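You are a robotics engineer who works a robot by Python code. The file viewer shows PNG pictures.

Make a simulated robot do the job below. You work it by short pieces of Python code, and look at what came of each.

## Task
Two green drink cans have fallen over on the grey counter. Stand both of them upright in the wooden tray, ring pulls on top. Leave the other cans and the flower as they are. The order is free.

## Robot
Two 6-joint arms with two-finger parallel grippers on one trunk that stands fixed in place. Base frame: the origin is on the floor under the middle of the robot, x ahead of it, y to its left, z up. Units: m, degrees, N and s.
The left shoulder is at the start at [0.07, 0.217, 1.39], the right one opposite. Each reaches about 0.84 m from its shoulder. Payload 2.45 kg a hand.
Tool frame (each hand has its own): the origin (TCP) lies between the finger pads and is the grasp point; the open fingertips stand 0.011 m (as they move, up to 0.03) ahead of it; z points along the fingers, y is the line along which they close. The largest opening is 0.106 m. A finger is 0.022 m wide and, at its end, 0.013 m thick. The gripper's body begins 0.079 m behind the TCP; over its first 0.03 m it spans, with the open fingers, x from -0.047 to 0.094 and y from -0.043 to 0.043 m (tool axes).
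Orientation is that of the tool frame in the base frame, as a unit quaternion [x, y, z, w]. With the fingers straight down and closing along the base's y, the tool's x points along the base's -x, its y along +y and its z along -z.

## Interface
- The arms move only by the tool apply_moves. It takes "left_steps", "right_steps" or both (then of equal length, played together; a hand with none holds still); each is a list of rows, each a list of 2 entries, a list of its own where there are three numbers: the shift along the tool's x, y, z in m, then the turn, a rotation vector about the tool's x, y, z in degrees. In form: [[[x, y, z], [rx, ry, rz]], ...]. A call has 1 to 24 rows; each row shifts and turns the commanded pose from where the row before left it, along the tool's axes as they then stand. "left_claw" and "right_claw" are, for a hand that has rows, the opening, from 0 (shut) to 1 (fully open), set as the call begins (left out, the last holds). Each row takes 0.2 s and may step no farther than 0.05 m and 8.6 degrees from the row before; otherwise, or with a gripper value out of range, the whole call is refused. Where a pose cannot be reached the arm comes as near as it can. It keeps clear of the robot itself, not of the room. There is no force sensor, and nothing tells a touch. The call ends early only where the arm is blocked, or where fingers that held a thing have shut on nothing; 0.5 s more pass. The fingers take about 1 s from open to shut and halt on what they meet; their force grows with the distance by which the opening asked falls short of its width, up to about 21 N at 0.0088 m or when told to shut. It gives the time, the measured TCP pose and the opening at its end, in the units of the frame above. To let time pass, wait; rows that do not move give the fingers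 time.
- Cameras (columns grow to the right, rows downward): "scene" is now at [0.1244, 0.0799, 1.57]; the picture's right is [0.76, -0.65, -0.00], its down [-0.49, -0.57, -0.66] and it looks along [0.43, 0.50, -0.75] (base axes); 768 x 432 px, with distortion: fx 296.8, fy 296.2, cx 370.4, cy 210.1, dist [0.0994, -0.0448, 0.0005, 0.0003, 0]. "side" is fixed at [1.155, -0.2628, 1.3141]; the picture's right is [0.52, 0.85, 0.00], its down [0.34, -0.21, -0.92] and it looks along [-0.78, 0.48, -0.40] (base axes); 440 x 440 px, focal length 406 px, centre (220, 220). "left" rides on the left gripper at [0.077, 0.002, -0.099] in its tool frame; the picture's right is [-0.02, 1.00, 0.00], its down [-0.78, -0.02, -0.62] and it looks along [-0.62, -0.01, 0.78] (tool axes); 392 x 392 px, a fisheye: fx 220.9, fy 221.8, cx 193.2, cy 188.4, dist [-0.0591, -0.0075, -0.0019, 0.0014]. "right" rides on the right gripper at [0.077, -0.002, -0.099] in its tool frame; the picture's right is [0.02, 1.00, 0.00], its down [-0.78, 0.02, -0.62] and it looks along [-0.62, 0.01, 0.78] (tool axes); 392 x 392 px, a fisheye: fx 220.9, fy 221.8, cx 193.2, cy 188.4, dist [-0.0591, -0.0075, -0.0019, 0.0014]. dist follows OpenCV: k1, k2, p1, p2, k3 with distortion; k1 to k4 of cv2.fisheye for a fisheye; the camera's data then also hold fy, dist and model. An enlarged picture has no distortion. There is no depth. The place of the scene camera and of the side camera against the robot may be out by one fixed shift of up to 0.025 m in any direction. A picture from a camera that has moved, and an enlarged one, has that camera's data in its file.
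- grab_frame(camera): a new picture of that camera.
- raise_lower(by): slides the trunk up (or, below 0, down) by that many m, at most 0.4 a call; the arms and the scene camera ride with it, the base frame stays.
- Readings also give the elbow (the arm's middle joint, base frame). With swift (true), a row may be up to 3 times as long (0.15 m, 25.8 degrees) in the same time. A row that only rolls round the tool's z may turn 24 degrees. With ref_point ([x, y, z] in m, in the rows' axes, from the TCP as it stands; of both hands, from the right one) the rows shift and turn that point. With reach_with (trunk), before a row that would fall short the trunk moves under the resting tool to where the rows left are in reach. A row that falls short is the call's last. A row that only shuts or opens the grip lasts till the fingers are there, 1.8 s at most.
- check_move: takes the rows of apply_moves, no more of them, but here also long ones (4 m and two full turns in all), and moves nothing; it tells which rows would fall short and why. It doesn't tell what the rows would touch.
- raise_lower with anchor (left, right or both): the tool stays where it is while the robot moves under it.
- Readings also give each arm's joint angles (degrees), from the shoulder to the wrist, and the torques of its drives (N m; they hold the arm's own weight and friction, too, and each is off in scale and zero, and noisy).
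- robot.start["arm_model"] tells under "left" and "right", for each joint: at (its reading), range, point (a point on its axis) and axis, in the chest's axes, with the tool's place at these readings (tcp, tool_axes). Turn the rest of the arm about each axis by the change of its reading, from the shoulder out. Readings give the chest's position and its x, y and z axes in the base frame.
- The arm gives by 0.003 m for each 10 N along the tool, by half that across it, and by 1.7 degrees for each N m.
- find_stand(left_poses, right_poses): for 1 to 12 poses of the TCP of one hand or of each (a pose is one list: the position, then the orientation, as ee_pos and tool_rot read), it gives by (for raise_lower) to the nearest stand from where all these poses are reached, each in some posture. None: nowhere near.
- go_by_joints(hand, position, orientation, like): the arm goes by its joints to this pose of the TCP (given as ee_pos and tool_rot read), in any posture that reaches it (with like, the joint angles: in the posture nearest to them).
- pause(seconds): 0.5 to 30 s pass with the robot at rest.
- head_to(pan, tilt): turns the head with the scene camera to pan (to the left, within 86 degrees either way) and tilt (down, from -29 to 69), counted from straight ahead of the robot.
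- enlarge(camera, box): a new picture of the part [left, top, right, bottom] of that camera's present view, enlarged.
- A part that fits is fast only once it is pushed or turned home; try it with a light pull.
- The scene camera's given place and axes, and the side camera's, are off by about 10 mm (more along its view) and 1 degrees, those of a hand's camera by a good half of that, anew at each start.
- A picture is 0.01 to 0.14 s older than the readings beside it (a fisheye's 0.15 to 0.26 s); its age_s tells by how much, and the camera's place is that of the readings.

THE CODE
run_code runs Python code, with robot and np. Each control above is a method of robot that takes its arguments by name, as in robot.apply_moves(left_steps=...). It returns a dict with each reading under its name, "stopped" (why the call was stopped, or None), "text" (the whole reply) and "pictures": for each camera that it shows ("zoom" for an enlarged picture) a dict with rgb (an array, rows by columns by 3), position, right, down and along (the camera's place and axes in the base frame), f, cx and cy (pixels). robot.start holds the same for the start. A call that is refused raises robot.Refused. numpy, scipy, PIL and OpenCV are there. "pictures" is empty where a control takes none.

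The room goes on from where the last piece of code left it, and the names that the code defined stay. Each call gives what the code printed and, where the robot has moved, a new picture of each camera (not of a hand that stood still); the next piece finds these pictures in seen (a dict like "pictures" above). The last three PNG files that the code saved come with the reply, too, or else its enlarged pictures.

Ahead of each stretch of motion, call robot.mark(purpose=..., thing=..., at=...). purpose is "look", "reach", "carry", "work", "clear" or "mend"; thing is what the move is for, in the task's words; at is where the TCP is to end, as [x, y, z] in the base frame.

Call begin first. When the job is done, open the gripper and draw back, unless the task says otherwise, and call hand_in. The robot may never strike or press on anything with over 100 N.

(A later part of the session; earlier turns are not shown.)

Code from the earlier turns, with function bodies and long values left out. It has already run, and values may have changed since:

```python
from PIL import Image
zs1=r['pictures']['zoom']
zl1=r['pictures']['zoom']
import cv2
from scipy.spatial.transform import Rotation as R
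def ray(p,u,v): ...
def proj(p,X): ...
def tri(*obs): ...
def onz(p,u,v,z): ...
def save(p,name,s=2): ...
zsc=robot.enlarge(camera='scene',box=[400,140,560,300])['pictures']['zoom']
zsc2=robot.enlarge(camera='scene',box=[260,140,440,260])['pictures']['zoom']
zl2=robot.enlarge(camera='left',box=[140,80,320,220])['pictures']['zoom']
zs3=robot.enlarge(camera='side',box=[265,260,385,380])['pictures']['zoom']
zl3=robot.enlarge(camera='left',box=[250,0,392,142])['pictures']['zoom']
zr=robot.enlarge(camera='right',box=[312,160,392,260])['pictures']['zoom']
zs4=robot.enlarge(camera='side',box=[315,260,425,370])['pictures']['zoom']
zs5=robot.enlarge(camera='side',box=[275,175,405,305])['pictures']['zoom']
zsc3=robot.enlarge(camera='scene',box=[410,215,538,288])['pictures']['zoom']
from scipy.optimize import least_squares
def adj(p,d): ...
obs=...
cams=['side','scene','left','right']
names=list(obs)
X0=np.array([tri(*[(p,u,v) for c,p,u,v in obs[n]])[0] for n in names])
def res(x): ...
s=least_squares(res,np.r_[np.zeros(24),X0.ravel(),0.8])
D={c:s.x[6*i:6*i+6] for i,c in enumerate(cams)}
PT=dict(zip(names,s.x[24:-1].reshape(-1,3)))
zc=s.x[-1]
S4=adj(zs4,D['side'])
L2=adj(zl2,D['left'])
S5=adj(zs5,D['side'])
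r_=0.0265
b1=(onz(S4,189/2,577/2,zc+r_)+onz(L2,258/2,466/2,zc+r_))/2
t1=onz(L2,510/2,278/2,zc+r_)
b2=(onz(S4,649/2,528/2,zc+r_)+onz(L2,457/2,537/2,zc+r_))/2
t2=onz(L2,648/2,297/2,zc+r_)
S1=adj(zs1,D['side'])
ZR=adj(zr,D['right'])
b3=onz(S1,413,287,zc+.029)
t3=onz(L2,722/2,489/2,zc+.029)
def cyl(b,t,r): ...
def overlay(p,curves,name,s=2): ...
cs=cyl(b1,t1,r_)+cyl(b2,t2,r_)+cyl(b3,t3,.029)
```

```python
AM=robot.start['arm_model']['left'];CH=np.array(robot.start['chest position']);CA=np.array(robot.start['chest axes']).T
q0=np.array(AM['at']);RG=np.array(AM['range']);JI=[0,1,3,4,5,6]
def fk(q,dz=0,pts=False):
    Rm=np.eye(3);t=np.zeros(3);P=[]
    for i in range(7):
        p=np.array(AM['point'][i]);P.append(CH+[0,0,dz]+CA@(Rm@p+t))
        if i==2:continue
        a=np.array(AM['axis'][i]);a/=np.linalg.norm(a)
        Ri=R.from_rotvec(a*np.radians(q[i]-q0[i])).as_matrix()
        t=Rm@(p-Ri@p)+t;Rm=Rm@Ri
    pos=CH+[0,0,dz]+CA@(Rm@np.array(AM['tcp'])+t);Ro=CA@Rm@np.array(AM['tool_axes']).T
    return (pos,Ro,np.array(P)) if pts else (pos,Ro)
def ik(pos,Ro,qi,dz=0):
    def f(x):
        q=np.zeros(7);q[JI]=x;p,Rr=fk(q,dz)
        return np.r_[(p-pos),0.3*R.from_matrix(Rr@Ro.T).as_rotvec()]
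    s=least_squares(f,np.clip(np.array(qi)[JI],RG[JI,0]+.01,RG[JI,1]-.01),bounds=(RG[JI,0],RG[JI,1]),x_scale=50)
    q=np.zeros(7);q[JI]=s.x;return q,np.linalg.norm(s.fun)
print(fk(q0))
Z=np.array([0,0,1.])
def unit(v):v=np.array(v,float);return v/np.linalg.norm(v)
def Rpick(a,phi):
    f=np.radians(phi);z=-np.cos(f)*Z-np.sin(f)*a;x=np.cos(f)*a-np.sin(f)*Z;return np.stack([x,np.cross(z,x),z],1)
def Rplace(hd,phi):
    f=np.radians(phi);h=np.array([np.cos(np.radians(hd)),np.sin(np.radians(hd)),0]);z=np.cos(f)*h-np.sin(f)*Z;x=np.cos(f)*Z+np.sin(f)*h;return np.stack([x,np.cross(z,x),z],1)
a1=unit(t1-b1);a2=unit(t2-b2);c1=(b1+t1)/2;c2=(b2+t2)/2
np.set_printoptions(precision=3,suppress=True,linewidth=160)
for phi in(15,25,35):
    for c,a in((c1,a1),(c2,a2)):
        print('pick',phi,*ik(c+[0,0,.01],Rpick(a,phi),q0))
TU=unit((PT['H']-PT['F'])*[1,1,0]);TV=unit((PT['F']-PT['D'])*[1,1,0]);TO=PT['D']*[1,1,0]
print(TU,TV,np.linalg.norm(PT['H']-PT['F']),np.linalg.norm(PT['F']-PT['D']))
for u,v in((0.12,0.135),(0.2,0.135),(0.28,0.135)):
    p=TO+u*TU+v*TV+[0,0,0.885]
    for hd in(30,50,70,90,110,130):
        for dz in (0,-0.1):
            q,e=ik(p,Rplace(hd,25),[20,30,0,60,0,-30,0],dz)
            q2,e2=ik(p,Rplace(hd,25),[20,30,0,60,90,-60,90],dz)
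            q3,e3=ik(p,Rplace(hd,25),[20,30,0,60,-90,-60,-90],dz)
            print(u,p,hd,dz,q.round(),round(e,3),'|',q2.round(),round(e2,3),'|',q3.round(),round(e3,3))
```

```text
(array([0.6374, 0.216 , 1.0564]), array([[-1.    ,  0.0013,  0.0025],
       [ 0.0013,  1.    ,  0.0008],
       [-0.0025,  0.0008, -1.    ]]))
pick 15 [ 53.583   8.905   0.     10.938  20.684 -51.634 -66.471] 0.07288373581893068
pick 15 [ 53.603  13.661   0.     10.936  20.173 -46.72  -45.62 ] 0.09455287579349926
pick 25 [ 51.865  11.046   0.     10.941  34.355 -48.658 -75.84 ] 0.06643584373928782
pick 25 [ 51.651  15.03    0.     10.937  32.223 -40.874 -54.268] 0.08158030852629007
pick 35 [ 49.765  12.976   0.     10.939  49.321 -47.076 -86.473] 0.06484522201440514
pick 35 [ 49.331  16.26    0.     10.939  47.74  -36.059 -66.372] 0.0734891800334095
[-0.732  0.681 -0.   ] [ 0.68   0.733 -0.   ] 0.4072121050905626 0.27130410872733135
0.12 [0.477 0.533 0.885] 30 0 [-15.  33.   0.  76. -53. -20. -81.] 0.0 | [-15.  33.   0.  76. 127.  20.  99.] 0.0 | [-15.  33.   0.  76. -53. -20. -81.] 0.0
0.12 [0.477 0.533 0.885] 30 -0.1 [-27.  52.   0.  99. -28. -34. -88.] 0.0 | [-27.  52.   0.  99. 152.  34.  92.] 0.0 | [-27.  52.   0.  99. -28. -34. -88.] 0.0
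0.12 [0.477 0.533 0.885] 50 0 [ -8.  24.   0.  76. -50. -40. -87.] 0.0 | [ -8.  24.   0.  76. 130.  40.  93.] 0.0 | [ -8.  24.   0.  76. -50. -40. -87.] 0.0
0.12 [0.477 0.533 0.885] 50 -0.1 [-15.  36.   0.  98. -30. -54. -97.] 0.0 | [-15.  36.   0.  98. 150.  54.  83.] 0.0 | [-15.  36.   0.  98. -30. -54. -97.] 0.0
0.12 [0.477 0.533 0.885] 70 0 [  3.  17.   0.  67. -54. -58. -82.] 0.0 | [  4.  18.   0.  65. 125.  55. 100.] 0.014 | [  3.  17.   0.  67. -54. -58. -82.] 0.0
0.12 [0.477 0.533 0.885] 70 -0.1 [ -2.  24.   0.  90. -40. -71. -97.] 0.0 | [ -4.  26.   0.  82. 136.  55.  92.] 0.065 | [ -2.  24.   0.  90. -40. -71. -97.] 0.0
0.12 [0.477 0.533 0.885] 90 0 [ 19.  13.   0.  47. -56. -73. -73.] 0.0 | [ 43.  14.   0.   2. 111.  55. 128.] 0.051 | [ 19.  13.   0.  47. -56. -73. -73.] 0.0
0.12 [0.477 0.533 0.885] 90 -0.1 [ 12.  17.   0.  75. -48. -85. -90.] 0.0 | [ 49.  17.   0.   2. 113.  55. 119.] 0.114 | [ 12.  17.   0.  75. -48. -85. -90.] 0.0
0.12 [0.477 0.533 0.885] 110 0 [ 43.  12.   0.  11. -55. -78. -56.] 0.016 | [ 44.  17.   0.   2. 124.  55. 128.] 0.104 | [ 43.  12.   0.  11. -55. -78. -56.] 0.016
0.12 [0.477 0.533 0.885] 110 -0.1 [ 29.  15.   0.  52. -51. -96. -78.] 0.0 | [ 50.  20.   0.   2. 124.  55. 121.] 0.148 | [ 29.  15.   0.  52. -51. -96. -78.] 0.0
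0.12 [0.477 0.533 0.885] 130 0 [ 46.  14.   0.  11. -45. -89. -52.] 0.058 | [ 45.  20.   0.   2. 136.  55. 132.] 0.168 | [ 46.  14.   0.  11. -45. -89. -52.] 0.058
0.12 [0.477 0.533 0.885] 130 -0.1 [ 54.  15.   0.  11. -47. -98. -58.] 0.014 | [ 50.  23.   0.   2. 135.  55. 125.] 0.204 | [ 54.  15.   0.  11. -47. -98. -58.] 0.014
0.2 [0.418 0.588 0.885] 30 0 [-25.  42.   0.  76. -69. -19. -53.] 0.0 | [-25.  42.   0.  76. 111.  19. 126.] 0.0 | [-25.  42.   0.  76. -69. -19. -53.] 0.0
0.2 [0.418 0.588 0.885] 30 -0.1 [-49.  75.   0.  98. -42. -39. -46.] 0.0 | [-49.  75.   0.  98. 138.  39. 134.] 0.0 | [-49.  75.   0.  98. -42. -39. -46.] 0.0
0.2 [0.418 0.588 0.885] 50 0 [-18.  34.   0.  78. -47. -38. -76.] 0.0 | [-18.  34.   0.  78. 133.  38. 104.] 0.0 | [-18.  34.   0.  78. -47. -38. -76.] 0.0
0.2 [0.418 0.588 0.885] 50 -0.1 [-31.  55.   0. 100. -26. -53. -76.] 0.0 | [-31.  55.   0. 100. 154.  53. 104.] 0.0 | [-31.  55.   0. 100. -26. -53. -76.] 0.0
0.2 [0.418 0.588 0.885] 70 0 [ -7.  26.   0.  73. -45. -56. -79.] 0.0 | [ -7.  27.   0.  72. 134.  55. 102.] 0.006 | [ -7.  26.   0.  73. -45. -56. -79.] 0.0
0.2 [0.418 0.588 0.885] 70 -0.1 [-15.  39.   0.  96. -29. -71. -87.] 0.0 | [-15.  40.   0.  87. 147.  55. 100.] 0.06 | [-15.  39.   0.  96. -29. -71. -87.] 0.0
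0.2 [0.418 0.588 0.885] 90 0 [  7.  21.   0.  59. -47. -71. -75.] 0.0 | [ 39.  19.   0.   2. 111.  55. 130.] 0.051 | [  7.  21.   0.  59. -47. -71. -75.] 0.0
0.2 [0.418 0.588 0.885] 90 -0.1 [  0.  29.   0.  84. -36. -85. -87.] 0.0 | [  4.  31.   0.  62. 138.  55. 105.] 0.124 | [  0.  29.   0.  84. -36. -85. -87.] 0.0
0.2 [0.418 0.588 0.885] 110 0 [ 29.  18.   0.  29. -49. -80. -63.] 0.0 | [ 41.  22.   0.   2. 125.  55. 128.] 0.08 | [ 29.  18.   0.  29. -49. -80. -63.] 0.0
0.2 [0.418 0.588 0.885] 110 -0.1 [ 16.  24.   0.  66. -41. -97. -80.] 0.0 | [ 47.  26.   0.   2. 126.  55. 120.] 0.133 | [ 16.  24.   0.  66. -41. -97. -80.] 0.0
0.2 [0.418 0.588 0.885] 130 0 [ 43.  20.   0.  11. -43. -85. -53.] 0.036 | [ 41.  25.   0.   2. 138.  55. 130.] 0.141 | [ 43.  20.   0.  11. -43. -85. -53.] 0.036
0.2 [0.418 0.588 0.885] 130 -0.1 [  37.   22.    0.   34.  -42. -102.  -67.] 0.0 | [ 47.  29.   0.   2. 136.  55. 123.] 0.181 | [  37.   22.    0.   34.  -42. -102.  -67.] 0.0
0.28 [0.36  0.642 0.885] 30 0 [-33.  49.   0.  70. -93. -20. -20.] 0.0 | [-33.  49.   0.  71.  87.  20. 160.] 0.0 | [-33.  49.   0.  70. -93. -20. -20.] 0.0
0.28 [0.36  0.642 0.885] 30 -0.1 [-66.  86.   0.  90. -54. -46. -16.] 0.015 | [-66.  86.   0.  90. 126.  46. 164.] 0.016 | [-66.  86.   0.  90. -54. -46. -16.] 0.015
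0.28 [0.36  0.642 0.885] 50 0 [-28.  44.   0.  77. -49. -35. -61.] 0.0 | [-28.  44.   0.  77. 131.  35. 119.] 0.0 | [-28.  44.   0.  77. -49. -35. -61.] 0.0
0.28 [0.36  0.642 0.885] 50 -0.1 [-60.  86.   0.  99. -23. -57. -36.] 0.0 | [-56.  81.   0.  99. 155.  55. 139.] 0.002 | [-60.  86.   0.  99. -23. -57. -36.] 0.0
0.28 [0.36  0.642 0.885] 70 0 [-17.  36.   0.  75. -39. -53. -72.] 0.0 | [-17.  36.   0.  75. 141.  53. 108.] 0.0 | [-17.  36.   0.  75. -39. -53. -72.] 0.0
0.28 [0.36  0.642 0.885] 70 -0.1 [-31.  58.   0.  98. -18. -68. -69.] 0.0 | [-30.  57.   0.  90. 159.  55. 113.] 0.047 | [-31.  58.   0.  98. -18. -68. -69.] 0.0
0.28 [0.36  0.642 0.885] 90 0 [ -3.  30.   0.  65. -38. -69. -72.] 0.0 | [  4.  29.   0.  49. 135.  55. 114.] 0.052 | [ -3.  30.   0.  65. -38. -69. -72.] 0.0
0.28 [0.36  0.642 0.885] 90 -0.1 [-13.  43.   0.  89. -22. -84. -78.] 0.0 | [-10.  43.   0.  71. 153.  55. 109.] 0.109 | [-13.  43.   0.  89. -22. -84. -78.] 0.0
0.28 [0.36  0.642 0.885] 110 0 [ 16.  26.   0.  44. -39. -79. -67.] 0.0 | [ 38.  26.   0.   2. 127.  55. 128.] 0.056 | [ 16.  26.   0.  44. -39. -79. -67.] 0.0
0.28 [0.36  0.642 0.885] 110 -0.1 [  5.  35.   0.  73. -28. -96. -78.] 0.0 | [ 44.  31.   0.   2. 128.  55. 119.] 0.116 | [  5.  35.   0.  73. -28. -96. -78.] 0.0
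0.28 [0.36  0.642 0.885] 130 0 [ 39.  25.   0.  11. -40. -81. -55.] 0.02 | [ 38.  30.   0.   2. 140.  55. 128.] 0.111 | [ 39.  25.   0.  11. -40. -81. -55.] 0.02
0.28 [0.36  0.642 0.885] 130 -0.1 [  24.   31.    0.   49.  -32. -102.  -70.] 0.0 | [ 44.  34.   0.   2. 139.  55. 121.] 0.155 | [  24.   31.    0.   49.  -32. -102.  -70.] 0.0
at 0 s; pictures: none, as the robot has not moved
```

```python
for dz in(-0.12,-0.14,-0.16,-0.18,-0.2):
  for phi in(20,25):
    for c,a in((c1,a1),(c2+a2*.008,a2)):
        Rp=Rpick(a,phi)
        q,e=ik(c+[0,0,.01],Rp,q0,dz);q2,e2=ik(c+[0,0,.01]-0.08*Rp[:,2],Rp,q0,dz)
        print(dz,'pick',phi,q.round(),round(e,4),q2.round(),round(e2,4))
for dz in(-0.16,-0.18):
  for u,v in((0.10,0.14),(0.12,0.15),(0.2,0.15),(0.24,0.15)):
    p=TO+u*TU+v*TV+[0,0,0.885]
    for hd in(50,60,70,80,90):
        q,e=ik(p,Rplace(hd,25),[0,30,0,80,-40,-60,-90],dz)
        print(dz,u,p,hd,q.round(),round(e,3),fk(q,dz,True)[2][[3,5]].ravel())
def pose(p,Rm):return list(map(float,p))+list(map(float,R.from_matrix(Rm).as_quat()))
print(robot.find_stand(left_poses=[pose(c1+[0,0,.01],Rpick(a1,22)),pose(c2+[0,0,.01],Rpick(a2,22)),pose(TO+.24*TU+.15*TV+[0,0,.885],Rplace(70,22)),pose(TO+.11*TU+.15*TV+[0,0,.885],Rplace(60,22))])['text'])
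zg=robot.enlarge(camera='side',box=[230,60,380,215])['pictures']['zoom'];save(zg,'a.png',2)
zg2=robot.enlarge(camera='side',box=[0,110,140,250])['pictures']['zoom'];save(zg2,'b.png',2)
```

```text
-0.12 pick 20 [ 63.  11.   0.  11.  24. -63. -68.] 0.0233 [ 60.  14.   0.  28.  25. -80. -64.] 0.0
-0.12 pick 20 [ 62.  16.   0.  11.  23. -57. -48.] 0.0365 [ 69.  19.   0.  11.  22. -67. -48.] 0.001
-0.12 pick 25 [ 62.  13.   0.  11.  31. -62. -72.] 0.0192 [ 55.  17.   0.  35.  32. -80. -65.] 0.0
-0.12 pick 25 [ 61.  17.   0.  11.  29. -54. -52.] 0.0288 [ 55.  21.   0.  34.  30. -72. -45.] 0.0
-0.14 pick 20 [ 65.  11.   0.  11.  24. -66. -67.] 0.0175 [ 59.  15.   0.  33.  25. -84. -63.] 0.0
-0.14 pick 20 [ 64.  17.   0.  11.  22. -59. -47.] 0.0307 [ 64.  19.   0.  23.  22. -74. -45.] 0.0
-0.14 pick 25 [ 64.  13.   0.  11.  30. -64. -71.] 0.0131 [ 54.  17.   0.  39.  32. -83. -63.] 0.0
-0.14 pick 25 [ 63.  18.   0.  11.  28. -56. -51.] 0.0226 [ 54.  22.   0.  38.  30. -76. -44.] 0.0
-0.16 pick 20 [ 66.  12.   0.  11.  23. -68. -67.] 0.0122 [ 59.  15.   0.  37.  25. -87. -61.] 0.0
-0.16 pick 20 [ 66.  17.   0.  11.  22. -61. -47.] 0.0253 [ 63.  20.   0.  29.  23. -78. -44.] 0.0
-0.16 pick 25 [ 66.  13.   0.  11.  30. -66. -70.] 0.0076 [ 54.  18.   0.  43.  32. -86. -62.] 0.0
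-0.16 pick 25 [ 65.  18.   0.  11.  27. -58. -50.] 0.017 [ 54.  22.   0.  41.  30. -79. -42.] 0.0
-0.18 pick 20 [ 68.  12.   0.  11.  23. -70. -66.] 0.0074 [ 60.  15.   0.  39.  25. -90. -60.] 0.0
-0.18 pick 20 [ 68.  17.   0.  11.  21. -63. -47.] 0.0205 [ 63.  20.   0.  32.  22. -82. -42.] 0.0
-0.18 pick 25 [ 67.  13.   0.  11.  29. -68. -70.] 0.0026 [ 55.  18.   0.  45.  32. -89. -60.] 0.0
-0.18 pick 25 [ 67.  18.   0.  11.  26. -60. -50.] 0.0119 [ 55.  23.   0.  44.  29. -82. -41.] 0.0
-0.2 pick 20 [ 70.  12.   0.  11.  22. -72. -66.] 0.0032 [ 60.  15.   0.  41.  25. -93. -59.] 0.0
-0.2 pick 20 [ 70.  17.   0.  11.  20. -66. -46.] 0.0163 [ 63.  20.   0.  35.  22. -85. -42.] 0.0
-0.2 pick 25 [ 64.  13.   0.  21.  29. -74. -66.] 0.0 [ 56.  18.   0.  47.  32. -92. -59.] 0.0
-0.2 pick 25 [ 69.  18.   0.  11.  25. -63. -49.] 0.0074 [ 56.  23.   0.  46.  29. -84. -40.] 0.0
-0.16 0.1 [0.495 0.523 0.885] 50 [ -13.   41.    0.  106.  -22.  -63. -103.] 0.0 [0.048 0.412 1.005 0.369 0.372 0.977]
-0.16 0.1 [0.495 0.523 0.885] 60 [  -6.   32.    0.  102.  -30.  -71. -105.] 0.0 [0.074 0.374 0.976 0.397 0.353 0.977]
-0.16 0.1 [0.495 0.523 0.885] 70 [   1.   25.    0.   97.  -37.  -78. -104.] 0.0 [0.104 0.343 0.961 0.428 0.338 0.977]
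-0.16 0.1 [0.495 0.523 0.885] 80 [   8.   20.    0.   90.  -43.  -85. -102.] 0.0 [0.138 0.32  0.958 0.461 0.329 0.977]
-0.16 0.1 [0.495 0.523 0.885] 90 [ 15.  17.   0.  82. -48. -91. -98.] 0.0 [0.172 0.305 0.963 0.495 0.327 0.977]
-0.16 0.12 [0.487 0.544 0.885] 50 [-16.  47.   0. 105. -19. -62. -98.] 0.0 [0.043 0.434 1.027 0.361 0.393 0.977]
-0.16 0.12 [0.487 0.544 0.885] 60 [  -8.   37.    0.  102.  -26.  -70. -101.] 0.0 [0.066 0.397 0.992 0.389 0.374 0.977]
-0.16 0.12 [0.487 0.544 0.885] 70 [  -1.   30.    0.   97.  -33.  -78. -102.] 0.0 [0.096 0.365 0.972 0.42  0.359 0.977]
-0.16 0.12 [0.487 0.544 0.885] 80 [   6.   25.    0.   91.  -39.  -84. -100.] 0.0 [0.13  0.34  0.964 0.453 0.35  0.977]
-0.16 0.12 [0.487 0.544 0.885] 90 [ 14.  21.   0.  83. -44. -90. -97.] 0.0 [0.164 0.322 0.967 0.487 0.347 0.977]
-0.16 0.2 [0.428 0.599 0.885] 50 [-48.  90.   0. 107.  -9. -62. -51.] 0.003 [0.09  0.514 1.208 0.304 0.447 0.974]
-0.16 0.2 [0.428 0.599 0.885] 60 [-28.  64.   0. 106. -12. -69. -77.] 0.0 [0.036 0.483 1.1   0.33  0.428 0.977]
-0.16 0.2 [0.428 0.599 0.885] 70 [-16.  51.   0. 103. -17. -78. -87.] 0.0 [0.046 0.447 1.041 0.361 0.414 0.977]
-0.16 0.2 [0.428 0.599 0.885] 80 [ -7.  42.   0.  98. -24. -85. -91.] 0.0 [0.072 0.415 1.006 0.394 0.405 0.977]
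-0.16 0.2 [0.428 0.599 0.885] 90 [  1.  35.   0.  91. -30. -92. -92.] 0.0 [0.105 0.389 0.988 0.429 0.402 0.977]
-0.16 0.24 [0.399 0.626 0.885] 50 [-52.  90.   0. 104. -13. -62. -46.] 0.023 [0.089 0.514 1.207 0.288 0.467 0.956]
-0.16 0.24 [0.399 0.626 0.885] 60 [-48.  90.   0. 106.  -3. -68. -49.] 0.005 [0.09  0.514 1.208 0.304 0.454 0.973]
-0.16 0.24 [0.399 0.626 0.885] 70 [-28.  65.   0. 104.  -9. -76. -73.] 0.0 [0.039 0.487 1.107 0.332 0.441 0.977]
-0.16 0.24 [0.399 0.626 0.885] 80 [-16.  53.   0. 100. -15. -84. -82.] 0.0 [0.05  0.453 1.049 0.365 0.432 0.977]
-0.16 0.24 [0.399 0.626 0.885] 90 [ -6.  44.   0.  94. -21. -91. -86.] 0.0 [0.078 0.424 1.015 0.399 0.429 0.977]
-0.18 0.1 [0.495 0.523 0.885] 50 [ -13.   45.    0.  109.  -19.  -66. -102.] 0.0 [0.05  0.426 0.998 0.369 0.372 0.977]
-0.18 0.1 [0.495 0.523 0.885] 60 [  -6.   35.    0.  105.  -27.  -74. -106.] 0.0 [0.075 0.385 0.963 0.397 0.353 0.977]
-0.18 0.1 [0.495 0.523 0.885] 70 [   1.   27.    0.  100.  -35.  -81. -106.] 0.0 [0.106 0.351 0.945 0.428 0.338 0.977]
-0.18 0.1 [0.495 0.523 0.885] 80 [   8.   22.    0.   93.  -42.  -87. -104.] 0.0 [0.139 0.326 0.94  0.461 0.329 0.977]
-0.18 0.1 [0.495 0.523 0.885] 90 [  15.   18.    0.   85.  -47.  -93. -100.] 0.0 [0.173 0.309 0.945 0.495 0.327 0.977]
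-0.18 0.12 [0.487 0.544 0.885] 50 [-17.  52.   0. 108. -16. -64. -96.] 0.0 [0.046 0.45  1.025 0.361 0.393 0.977]
-0.18 0.12 [0.487 0.544 0.885] 60 [  -8.   40.    0.  105.  -23.  -73. -102.] 0.0 [0.067 0.409 0.982 0.389 0.374 0.977]
-0.18 0.12 [0.487 0.544 0.885] 70 [  -1.   32.    0.  100.  -31.  -80. -104.] 0.0 [0.097 0.374 0.957 0.42  0.359 0.977]
-0.18 0.12 [0.487 0.544 0.885] 80 [   7.   26.    0.   94.  -38.  -87. -103.] 0.0 [0.131 0.346 0.948 0.453 0.35  0.977]
-0.18 0.12 [0.487 0.544 0.885] 90 [  14.   22.    0.   86.  -44.  -93. -100.] 0.0 [0.165 0.327 0.949 0.487 0.347 0.977]
-0.18 0.2 [0.428 0.599 0.885] 50 [-45.  90.   0. 108.  -8. -64. -53.] 0.015 [0.091 0.514 1.189 0.313 0.441 0.965]
-0.18 0.2 [0.428 0.599 0.885] 60 [-32.  74.   0. 109.  -6. -71. -70.] 0.0 [0.052 0.502 1.126 0.33  0.428 0.977]
-0.18 0.2 [0.428 0.599 0.885] 70 [-18.  56.   0. 106. -13. -80. -85.] 0.0 [0.048 0.462 1.042 0.361 0.414 0.977]
-0.18 0.2 [0.428 0.599 0.885] 80 [ -8.  45.   0. 101. -20. -88. -91.] 0.0 [0.072 0.427 0.998 0.394 0.405 0.977]
-0.18 0.2 [0.428 0.599 0.885] 90 [  1.  38.   0.  94. -27. -94. -93.] 0.0 [0.105 0.398 0.975 0.429 0.402 0.977]
-0.18 0.24 [0.399 0.626 0.885] 50 [-49.  90.   0. 105. -11. -63. -48.] 0.036 [0.09  0.514 1.187 0.298 0.461 0.945]
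-0.18 0.24 [0.399 0.626 0.885] 60 [-45.  90.   0. 107.  -2. -70. -51.] 0.017 [0.091 0.514 1.189 0.314 0.449 0.963]
-0.18 0.24 [0.399 0.626 0.885] 70 [-33.  77.   0. 107.  -1. -78. -65.] 0.0 [0.058 0.506 1.136 0.332 0.441 0.977]
-0.18 0.24 [0.399 0.626 0.885] 80 [-17.  58.   0. 103. -10. -87. -80.] 0.0 [0.052 0.468 1.05  0.365 0.432 0.977]
-0.18 0.24 [0.399 0.626 0.885] 90 [ -6.  48.   0.  97. -18. -94. -86.] 0.0 [0.077 0.436 1.007 0.399 0.429 0.977]
by: None
at 0 s; pictures: scene, side, a.png, b.png
```

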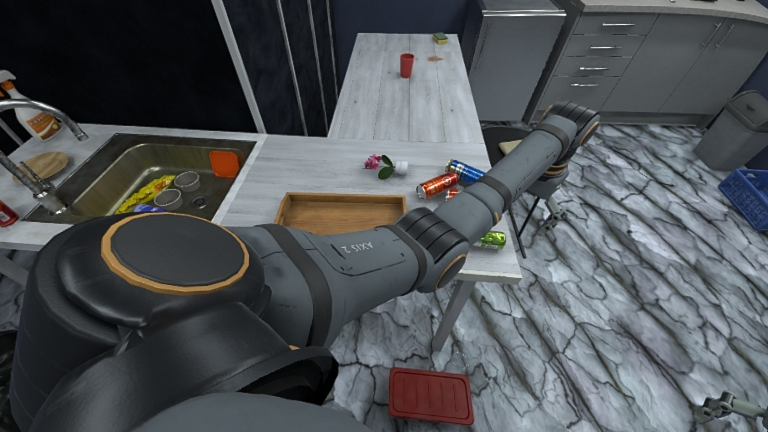

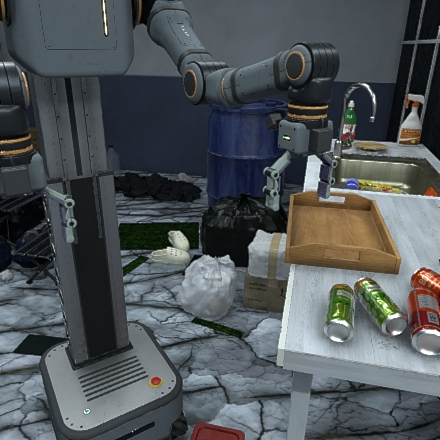

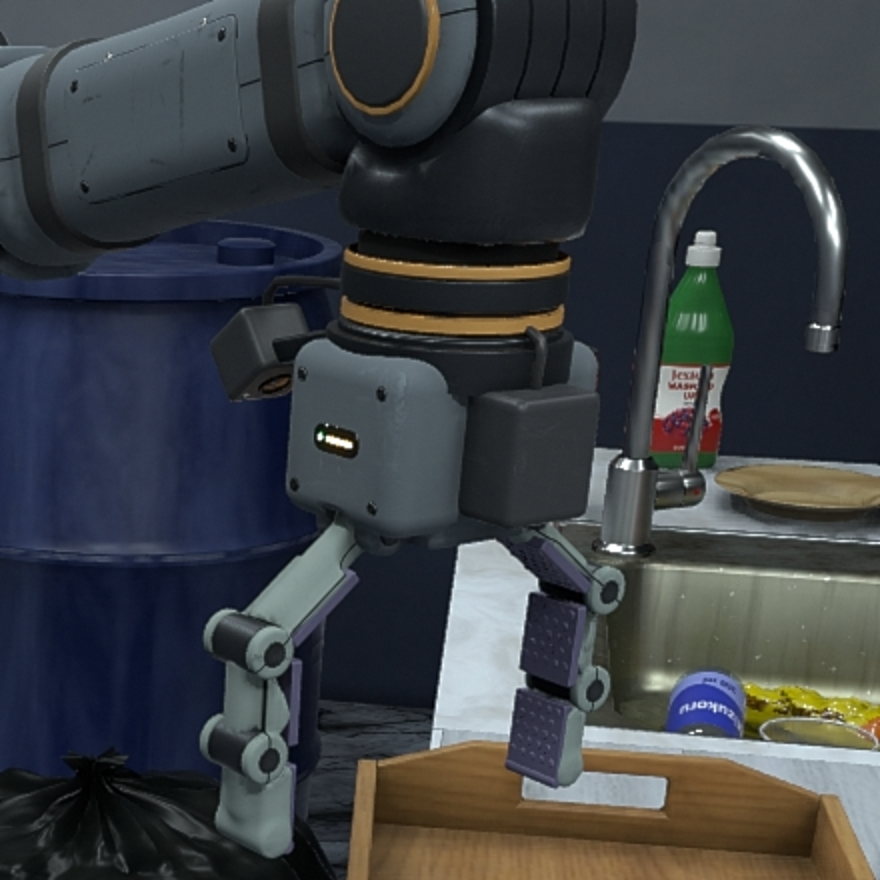

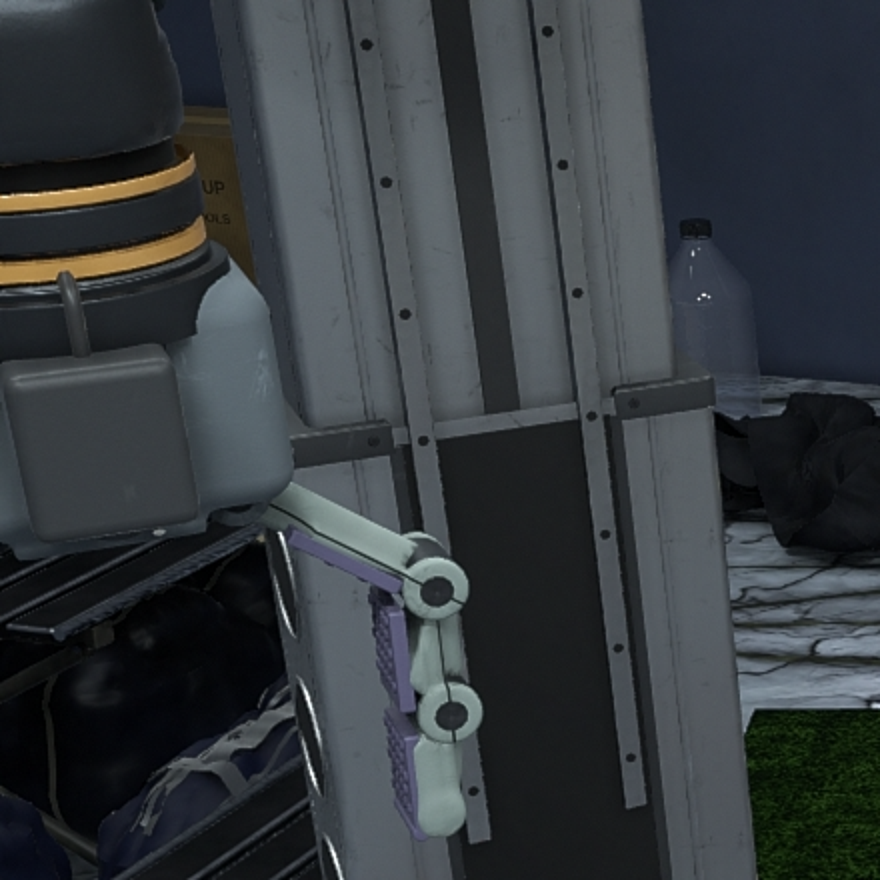

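```python
for dz in(-0.2,-0.23,-0.26):
  for phi in(30,33,36):
    for c,a in((c1,a1),(c2+a2*.006,a2)):
        Rp=Rpick(a,phi);g=c-0.013*Rp[:,2]
        q,e=ik(g,Rp,q0,dz);q2,e2=ik(g+0.07*Z+0.02*a,Rp,q0,dz)
        print(dz,'pick',phi,q.round(),round(e,4),q2.round(),round(e2,4))
for dz in(-0.23,):
  for u,v in((0.11,0.135),(0.13,0.135),(0.22,0.135),(0.25,0.135)):
    p=TO+u*TU+v*TV+[0,0,0.885]
    for hd in(70,80,90,100,110):
        q,e=ik(p,Rplace(hd,34),[0,30,0,80,-40,-60,-90],dz);q2,e2=ik(p+.08*Z,Rplace(hd,34),q,dz)
        print(dz,u,p,hd,q.round(),round(e,3),q2.round(),round(e2,3),fk(q,dz,True)[2][[3,5]].ravel())
Rp1=Rpick(a1,34);Rp2=Rpick(a2,34)
print(robot.find_stand(left_poses=[pose(c1-.013*Rp1[:,2],Rp1),pose(c2+a2*.006-.013*Rp2[:,2],Rp2)])['text'])
```

```text
-0.2 pick 30 [ 57.  16.   0.  32.  36. -76. -66.] 0.0 [ 54.  19.   0.  48.  38. -89. -60.] 0.0
-0.2 pick 30 [ 61.  20.   0.  24.  32. -65. -49.] 0.0 [ 53.  24.   0.  48.  34. -80. -41.] 0.0
-0.2 pick 33 [ 55.  17.   0.  34.  40. -76. -67.] 0.0 [ 52.  20.   0.  50.  42. -88. -60.] 0.0
-0.2 pick 33 [ 56.  21.   0.  31.  36. -65. -49.] 0.0 [ 50.  25.   0.  51.  37. -79. -40.] 0.0
-0.2 pick 36 [ 53.  18.   0.  35.  44. -75. -69.] 0.0 [ 51.  21.   0.  51.  45. -86. -61.] 0.0
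-0.2 pick 36 [ 52.  22.   0.  35.  40. -64. -49.] 0.0 [ 48.  26.   0.  54.  41. -76. -40.] 0.0
-0.23 pick 30 [ 56.  16.   0.  38.  36. -81. -63.] 0.0 [ 56.  19.   0.  51.  38. -92. -58.] 0.0
-0.23 pick 30 [ 58.  21.   0.  33.  32. -71. -46.] 0.0 [ 55.  24.   0.  50.  33. -84. -39.] 0.0
-0.23 pick 33 [ 54.  17.   0.  40.  39. -80. -64.] 0.0 [ 54.  21.   0.  52.  41. -91. -58.] 0.0
-0.23 pick 33 [ 55.  22.   0.  38.  35. -70. -45.] 0.0 [ 52.  25.   0.  54.  37. -82. -39.] 0.0
-0.23 pick 36 [ 53.  18.   0.  42.  43. -79. -65.] 0.0 [ 52.  22.   0.  54.  45. -89. -58.] 0.0
-0.23 pick 36 [ 52.  23.   0.  41.  39. -69. -46.] 0.0 [ 50.  26.   0.  56.  40. -80. -39.] 0.0
-0.26 pick 30 [ 57.  17.   0.  42.  35. -86. -61.] 0.0 [ 58.  20.   0.  52.  37. -96. -56.] 0.0
-0.26 pick 30 [ 59.  21.   0.  38.  31. -76. -43.] 0.0 [ 57.  24.   0.  52.  33. -88. -38.] 0.0
-0.26 pick 33 [ 55.  18.   0.  44.  39. -84. -61.] 0.0 [ 56.  21.   0.  54.  41. -94. -56.] 0.0
-0.26 pick 33 [ 55.  22.   0.  42.  35. -75. -43.] 0.0 [ 55.  26.   0.  55.  36. -86. -37.] 0.0
-0.26 pick 36 [ 53.  19.   0.  46.  43. -83. -62.] 0.0 [ 55.  22.   0.  55.  45. -93. -56.] 0.0
-0.26 pick 36 [ 52.  23.   0.  46.  38. -73. -43.] 0.0 [ 52.  27.   0.  58.  40. -83. -37.] 0.0
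-0.23 0.11 [0.484 0.526 0.885] 70 [   3.   40.    0.  109.  -14.  -93. -108.] 0.0 [   9.   47.    0.  114.   -5. -103. -111.] 0.0 [0.111 0.406 0.932 0.423 0.357 1.006]
-0.23 0.11 [0.484 0.526 0.885] 80 [  10.   31.    0.  103.  -24.  -99. -109.] 0.0 [  17.   36.    0.  108.  -20. -109. -115.] 0.0 [0.143 0.372 0.915 0.453 0.349 1.006]
-0.23 0.11 [0.484 0.526 0.885] 90 [  17.   26.    0.   96.  -32. -104. -107.] 0.0 [  23.   29.    0.  101.  -30. -112. -115.] 0.0 [0.174 0.348 0.912 0.484 0.346 1.006]
-0.23 0.11 [0.484 0.526 0.885] 100 [  23.   23.    0.   87.  -37. -108. -103.] 0.0 [  29.   25.    0.   92.  -39. -115. -112.] 0.004 [0.204 0.332 0.919 0.515 0.349 1.006]
-0.23 0.11 [0.484 0.526 0.885] 110 [  29.   21.    0.   78.  -41. -113.  -97.] 0.0 [  36.   22.    0.   80.  -45. -115. -106.] 0.021 [0.232 0.323 0.932 0.546 0.357 1.006]
-0.23 0.13 [0.47  0.54  0.885] 70 [  -2.   47.    0.  111.   -7.  -93. -103.] 0.0 [   4.   58.    0.  116.    5. -102. -103.] 0.0 [0.094 0.434 0.956 0.408 0.371 1.006]
-0.23 0.13 [0.47  0.54  0.885] 80 [   6.   37.    0.  105.  -18. -100. -106.] 0.0 [  13.   44.    0.  110.  -12. -109. -110.] 0.0 [0.126 0.396 0.927 0.438 0.363 1.006]
-0.23 0.13 [0.47  0.54  0.885] 90 [  13.   31.    0.   98.  -27. -105. -105.] 0.0 [  20.   35.    0.  103.  -24. -113. -112.] 0.0 [0.158 0.368 0.918 0.47  0.36  1.006]
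-0.23 0.13 [0.47  0.54  0.885] 100 [  20.   27.    0.   90.  -33. -109. -102.] 0.0 [  26.   29.    0.   94.  -34. -115. -111.] 0.009 [0.189 0.35  0.92  0.501 0.363 1.006]
-0.23 0.13 [0.47  0.54  0.885] 110 [  27.   24.    0.   81.  -37. -113.  -97.] 0.0 [  33.   25.    0.   83.  -42. -115. -106.] 0.025 [0.218 0.338 0.931 0.531 0.371 1.006]
-0.23 0.22 [0.404 0.601 0.885] 70 [-29.  90.   0. 112.  21. -81. -65.] 0.024 [-15.  90.   0. 114.  28. -91. -76.] 0.048 [0.096 0.514 1.145 0.367 0.422 0.994]
-0.23 0.22 [0.404 0.601 0.885] 80 [-27.  90.   0. 111.  26. -87. -62.] 0.001 [-14.  90.   0. 113.  31. -96. -72.] 0.023 [0.097 0.514 1.146 0.374 0.424 1.006]
-0.23 0.22 [0.404 0.601 0.885] 90 [  -6.   60.    0.  106.    4. -103.  -84.] 0.0 [  -8.   83.    0.  111.   27. -105.  -74.] 0.0 [0.084 0.474 1.009 0.404 0.421 1.006]
-0.23 0.22 [0.404 0.601 0.885] 100 [   4.   49.    0.   99.   -7. -110.  -89.] 0.0 [   6.   63.    0.  105.    7. -115.  -87.] 0.011 [0.114 0.441 0.968 0.435 0.424 1.006]
-0.23 0.22 [0.404 0.601 0.885] 110 [  12.   43.    0.   91.  -16. -115.  -90.] 0.0 [  19.   47.    0.   91.  -16. -115.  -96.] 0.037 [0.146 0.418 0.952 0.465 0.432 1.006]
-0.23 0.25 [0.382 0.622 0.885] 70 [-31.  90.   0. 109.  20. -81. -64.] 0.044 [-16.  90.   0. 111.  28. -91. -77.] 0.069 [0.096 0.514 1.145 0.364 0.435 0.982]
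-0.23 0.25 [0.382 0.622 0.885] 80 [-29.  90.   0. 109.  25. -86. -62.] 0.021 [-15.  90.   0. 110.  31. -96. -73.] 0.044 [0.096 0.514 1.146 0.372 0.437 0.995]
-0.23 0.25 [0.382 0.622 0.885] 90 [-21.  82.   0. 108.  24. -95. -65.] 0.0 [ -13.   90.    0.  109.   33. -101.  -68.] 0.02 [0.083 0.511 1.11  0.382 0.442 1.006]
-0.23 0.25 [0.382 0.622 0.885] 100 [  -4.   60.    0.  101.    5. -107.  -80.] 0.0 [  -4.   78.    0.  107.   24. -111.  -74.] 0.0 [0.091 0.474 1.009 0.413 0.445 1.006]
-0.23 0.25 [0.382 0.622 0.885] 110 [   7.   51.    0.   94.   -6. -114.  -85.] 0.0 [  -1.   76.    0.  103.   24. -115.  -71.] 0.023 [0.121 0.446 0.975 0.443 0.453 1.006]
by: -0.4
at 0 s; pictures: scene, side
```

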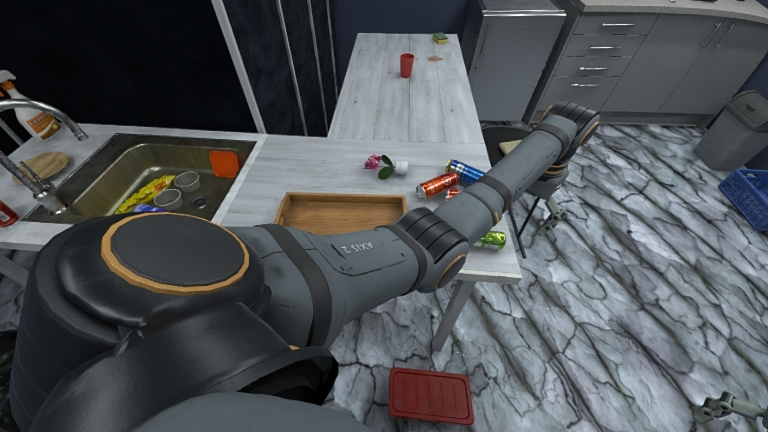

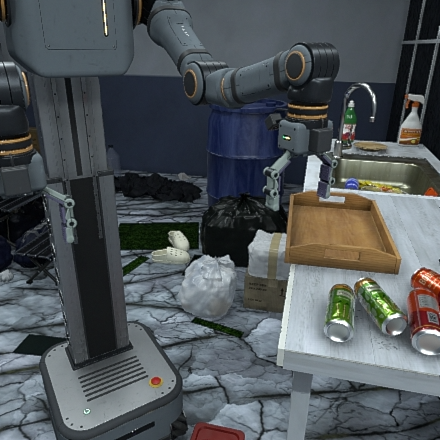

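```python
from scipy.spatial.transform import Slerp
ST=robot.start
def cur():return np.array(ST['left_ee_pos']),R.from_quat(ST['left_tool_rot']).as_matrix()
def rows(poses,start=None):
    p,Rm=start if start is not None else cur();out=[]
    for pn,Rn in poses:
        out.append([[float(x) for x in Rm.T@(pn-p)],[float(x) for x in np.degrees(R.from_matrix(Rm.T@Rn).as_rotvec())]]);p,Rm=pn,Rn
    return out
for x in(0.65,0.67,0.68,0.69,0.70):
    p=np.array([x,0.295,0.97]);print(x,ik(p,Rp1,q0),robot.check_move(left_steps=rows([(p,Rp1)]))['text'])
print(robot.find_stand(left_poses=[pose(c1-.013*Rp1[:,2],Rp1)])['text'])
print(robot.find_stand(left_poses=[pose(c2+a2*.006-.013*Rp2[:,2],Rp2)])['text'])
print(robot.check_move(left_steps=rows([(c1-.013*Rp1[:,2],Rp1)]))['text'])
print(robot.check_move(left_steps=rows([(c2+a2*.006-.013*Rp2[:,2],Rp2)]))['text'])
```

```text
0.65 (array([ 35.529,  19.414,   0.   ,  52.834,  46.304, -74.391, -65.607]), np.float64(4.199971951915493e-13)) every row is in reach
0.67 (array([ 42.038,  18.016,   0.   ,  42.726,  44.843, -72.067, -68.991]), np.float64(3.237661214395697e-10)) every row is in reach
0.68 (array([ 46.048,  17.346,   0.   ,  36.199,  44.186, -70.317, -71.189]), np.float64(2.019896961259683e-08)) every row is in reach
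0.69 (array([ 51.342,  16.673,   0.   ,  27.244,  43.619, -67.681, -74.267]), np.float64(1.964130715289366e-09)) every row is in reach
0.7 (array([ 60.546,  15.972,   0.   ,  10.939,  43.386, -62.174, -80.078]), np.float64(0.002140285395016754)) every row is in reach
by: -0.3
by: -0.4
left hand would fall short: row 1 (row 1: the arm is stretched; short by 0.082 m and 20.0 degrees; the last pose is in reach with the trunk moved by -0.15 m; with reach_with the robot looks for a place from which the rows are in reach)
left hand would fall short: row 1 (row 1: the arm is stretched; short by 0.106 m and 16.0 degrees; the last pose is in reach with the trunk moved by -0.2 m; with reach_with the robot looks for a place from which the rows are in reach)
at 0 s; pictures: scene, side
```

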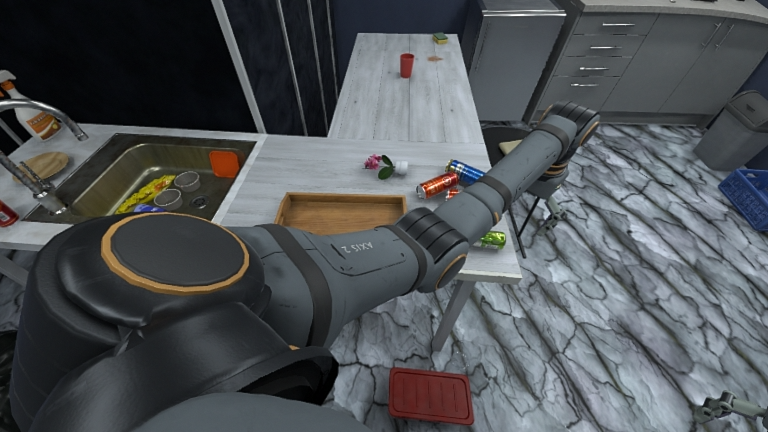

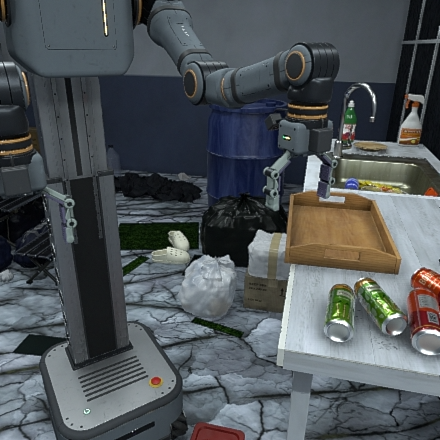

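```python
def timed(fn,vmax=0.04,wmax=8.0,ramp=2,slow_end=0.0):
    """fn(s)->(pos,R), s in 0..1; rows at bounded speed with soft ends"""
    ss=np.linspace(0,1,401);ps=[fn(s) for s in ss];c=[0]
    for (p,A),(p2,B) in zip(ps[:-1],ps[1:]):
        v=vmax
        if slow_end: v=min(vmax,0.008+ (vmax-0.008)*np.linalg.norm(p-ps[-1][0])/slow_end)
        c.append(c[-1]+max(np.linalg.norm(p2-p)/v,np.degrees(R.from_matrix(A.T@B).magnitude())/wmax,1e-9))
    c=np.array(c);n=1
    while True:
        w=np.array([min(1,(i+1)/(ramp+.5),(n-i)/(ramp+.5)) for i in range(n)])
        if w.sum()>=c[-1]:break
        n+=1
    return [fn(s) for s in np.interp(np.cumsum(w)/w.sum()*c[-1],c,ss)]
def bez(P,s):
    P=[np.array(p,float) for p in P]
    while len(P)>1:P=[a*(1-s)+b*s for a,b in zip(P[:-1],P[1:])]
    return P[0]
def slerp(A,B,s):return A@R.from_rotvec(R.from_matrix(A.T@B).as_rotvec()*float(np.clip(s,0,1))).as_matrix()
def go(poses,claw=None):
    global ST
    rw=rows(poses);ck=robot.check_move(left_steps=rw)['text']
    assert 'every row is in reach' in ck,ck
    kw={} if claw is None else {'left_claw':claw}
    ST=robot.apply_moves(left_steps=rw,**kw);show();return ST
def show():print({k:ST.get(k) for k in('stopped','t','left_ee_pos','left_tool_rot','left_grip_width','left_joint angles','left_joint torques','chest position')})
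PHI=32
Rp1=Rpick(a1,PHI)
p0,R0=cur();pa=np.array([0.676,0.305,0.968])
print(ik(pa,Rp1,q0))
path=timed(lambda s:(bez([p0,(p0+pa)/2+[0,0,.015],pa],s),slerp(R0,Rp1,s)))
print(len(path))
robot.mark(purpose='reach',thing='first green drink can',at=[float(x) for x in c1-.013*Rp1[:,2]])
go(path,claw=0.68)
if not ST['stopped']:
    ST=robot.raise_lower(by=-0.2,anchor='left');show()
```

```text
(array([ 46.534,  17.826,   0.   ,  35.572,  42.505, -71.173, -71.014]), np.float64(2.0089172167675273e-14))
9
{'stopped': None, 't': 3.2, 'left_ee_pos': [0.6722, 0.3044, 0.9711], 'left_tool_rot': [0.405, 0.872, -0.115, 0.251], 'left_grip_width': 0.0721, 'left_joint angles': [43.0, 18.3, 0.0, 42.1, 43.0, -73.1, -68.8], 'left_joint torques': [18.76, 6.18, 1.45, 5.32, 0.62, 0.04, -0.37], 'chest position': [0.0048, 0.0008, 1.3896]}
{'stopped': None, 't': 6.9, 'left_ee_pos': [0.6736, 0.3053, 0.9718], 'left_tool_rot': [0.405, 0.872, -0.115, 0.251], 'left_grip_width': 0.0721, 'left_joint angles': [50.0, 22.5, 0.0, 65.5, 43.7, -98.2, -51.5], 'left_joint torques': [19.83, 6.05, 1.7, 4.52, 0.52, 0.34, -0.38], 'chest position': [0.0049, 0.0011, 1.1917]}
at 7 s; pictures: scene, right, left, side
```

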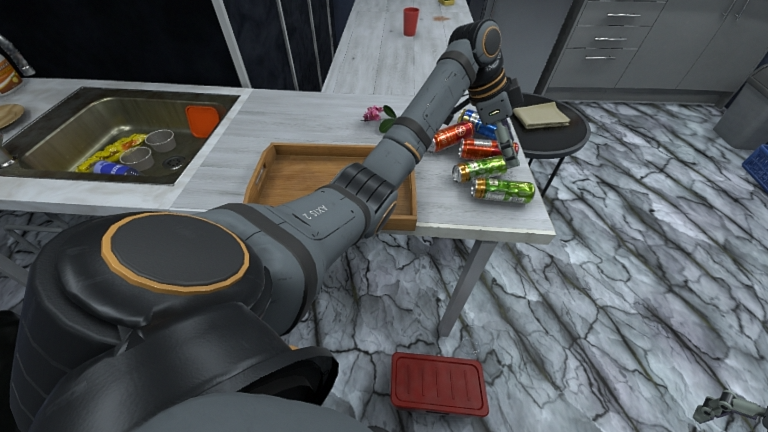

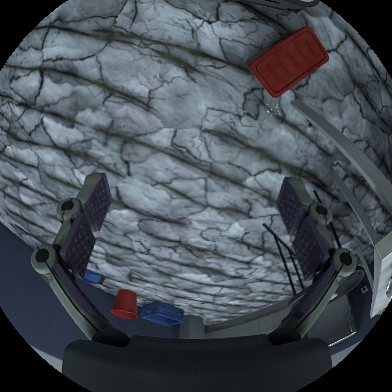

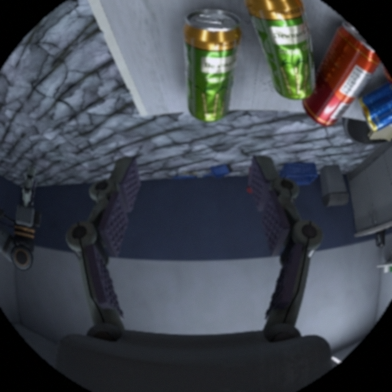

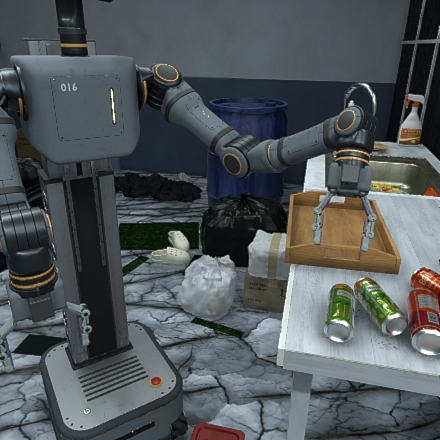

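```python
P1=dict(seen);pose1=cur()
def handadj(p,Rtool,d=None):
    d=D['left'] if d is None else d
    M=Rtool@R.from_quat(robot.start['left_tool_rot']).as_matrix().T
    return adj(p,np.r_[M@d[:3],M@d[3:]])
zl4=robot.enlarge(camera='left',box=[120,0,330,140])['pictures']['zoom']
zs6=robot.enlarge(camera='side',box=[295,165,395,265])['pictures']['zoom']
zsc4=robot.enlarge(camera='scene',box=[400,110,580,250])['pictures']['zoom']
r_=0.026
cs=cyl(b1,t1,r_)+cyl(b2,t2,r_)
def cross(p,s=.003):return [np.array([p-s*e,p+s*e]) for e in np.eye(3)]
def fing(p,Rm,w,tip):
    return [np.array([p+Rm@[x,sg*w/2,z] for x,z in((-.011,0),(-.011,tip),(.011,tip),(.011,0),(-.011,0))]) for sg in(1,-1)]
ex=cross(PT['A'])+cross(PT['B'])+fing(*pose1,.072,.024)
overlay(handadj(zl4,pose1[1]),cs+ex,'a.png');overlay(adj(zs6,D['side']),ex,'b.png');overlay(adj(zsc4,D['scene']),cs+ex,'c.png')
print({k:v for k,v in zl4.items() if k!='rgb'}, pose1[0]+pose1[1]@[.077,.002,-.099])
```

```text
{'position': array([0.598, 0.395, 1.015]), 'right': array([0.775, 0.632, 0.013]), 'down': array([ 0.201, -0.265,  0.943]), 'along': array([ 0.599, -0.728, -0.333]), 'f': 146.3, 'cx': 78.0, 'cy': 313.6, 'age_s': 0.232} [0.599 0.396 1.015]
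at 7 s; pictures: a.png, b.png, c.png
```

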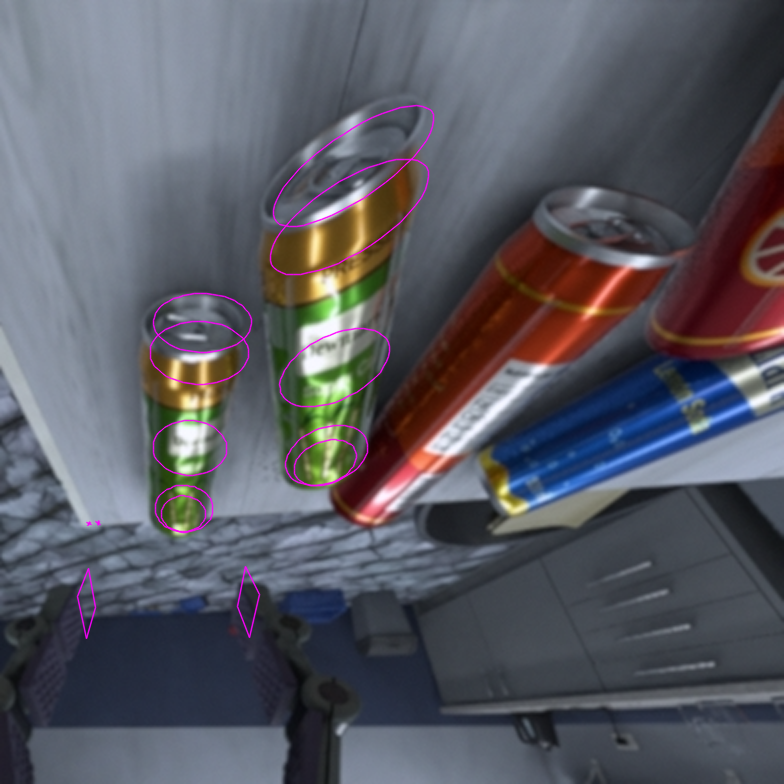

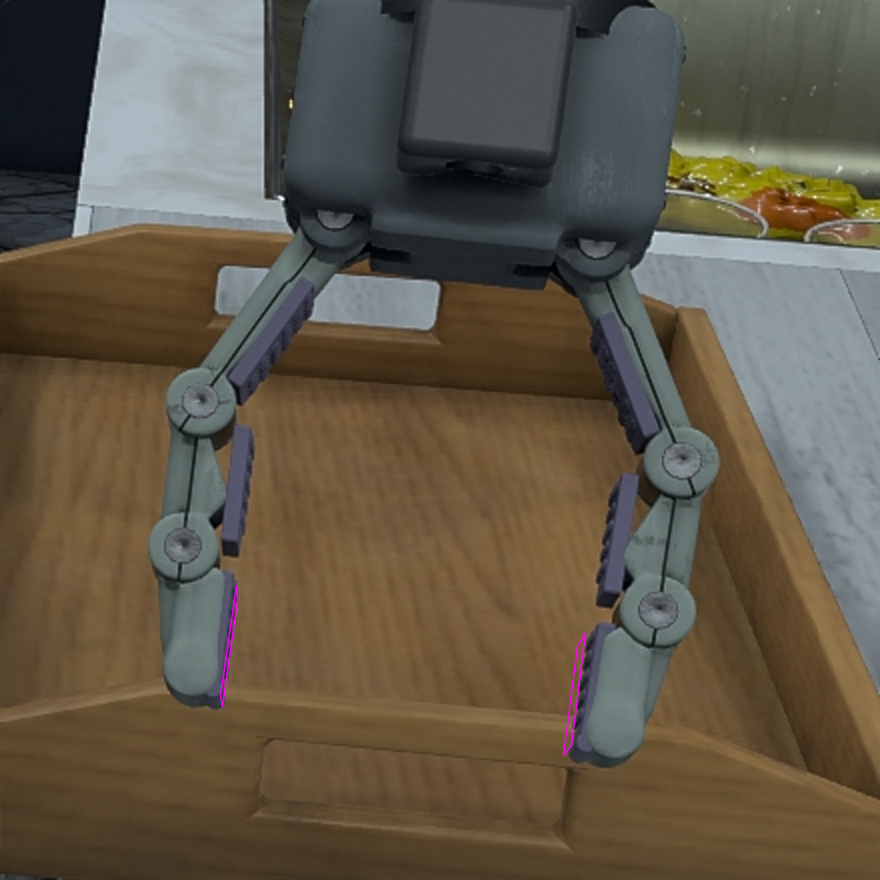

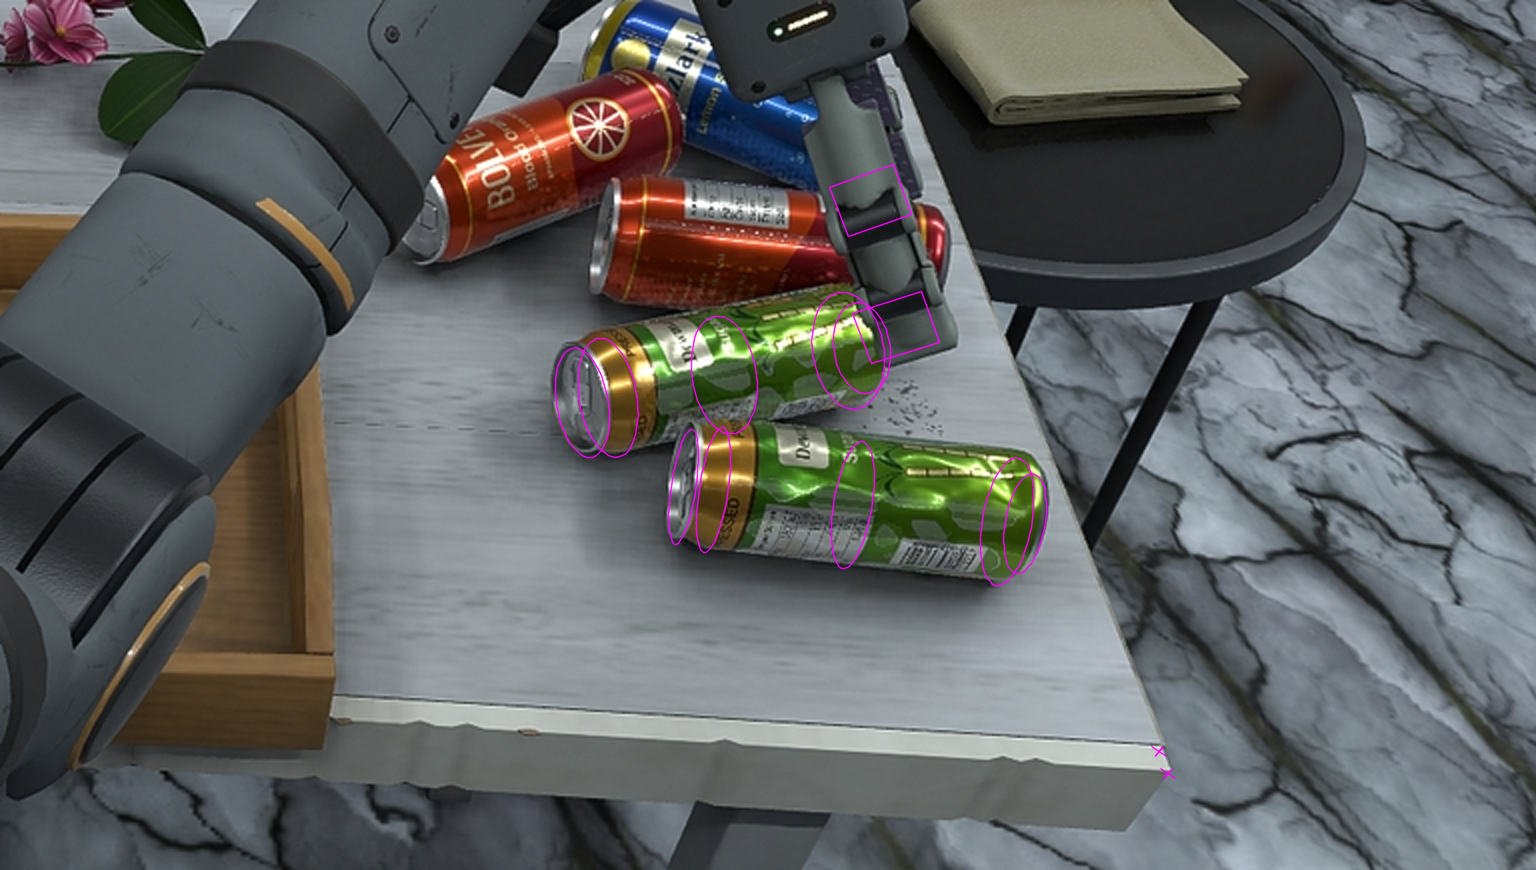

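```python
zl5=robot.enlarge(camera='left',box=[60,40,330,310])['pictures']['zoom']
zl6=robot.enlarge(camera='left',box=[125,5,255,135])['pictures']['zoom']
zsc5=robot.enlarge(camera='scene',box=[230,125,440,245])['pictures']['zoom']
save(zl5,'a.png',3);save(zl6,'b.png',3);save(zsc5,'c.png',2)
```

```text
at 7 s; pictures: a.png, b.png, c.png
```

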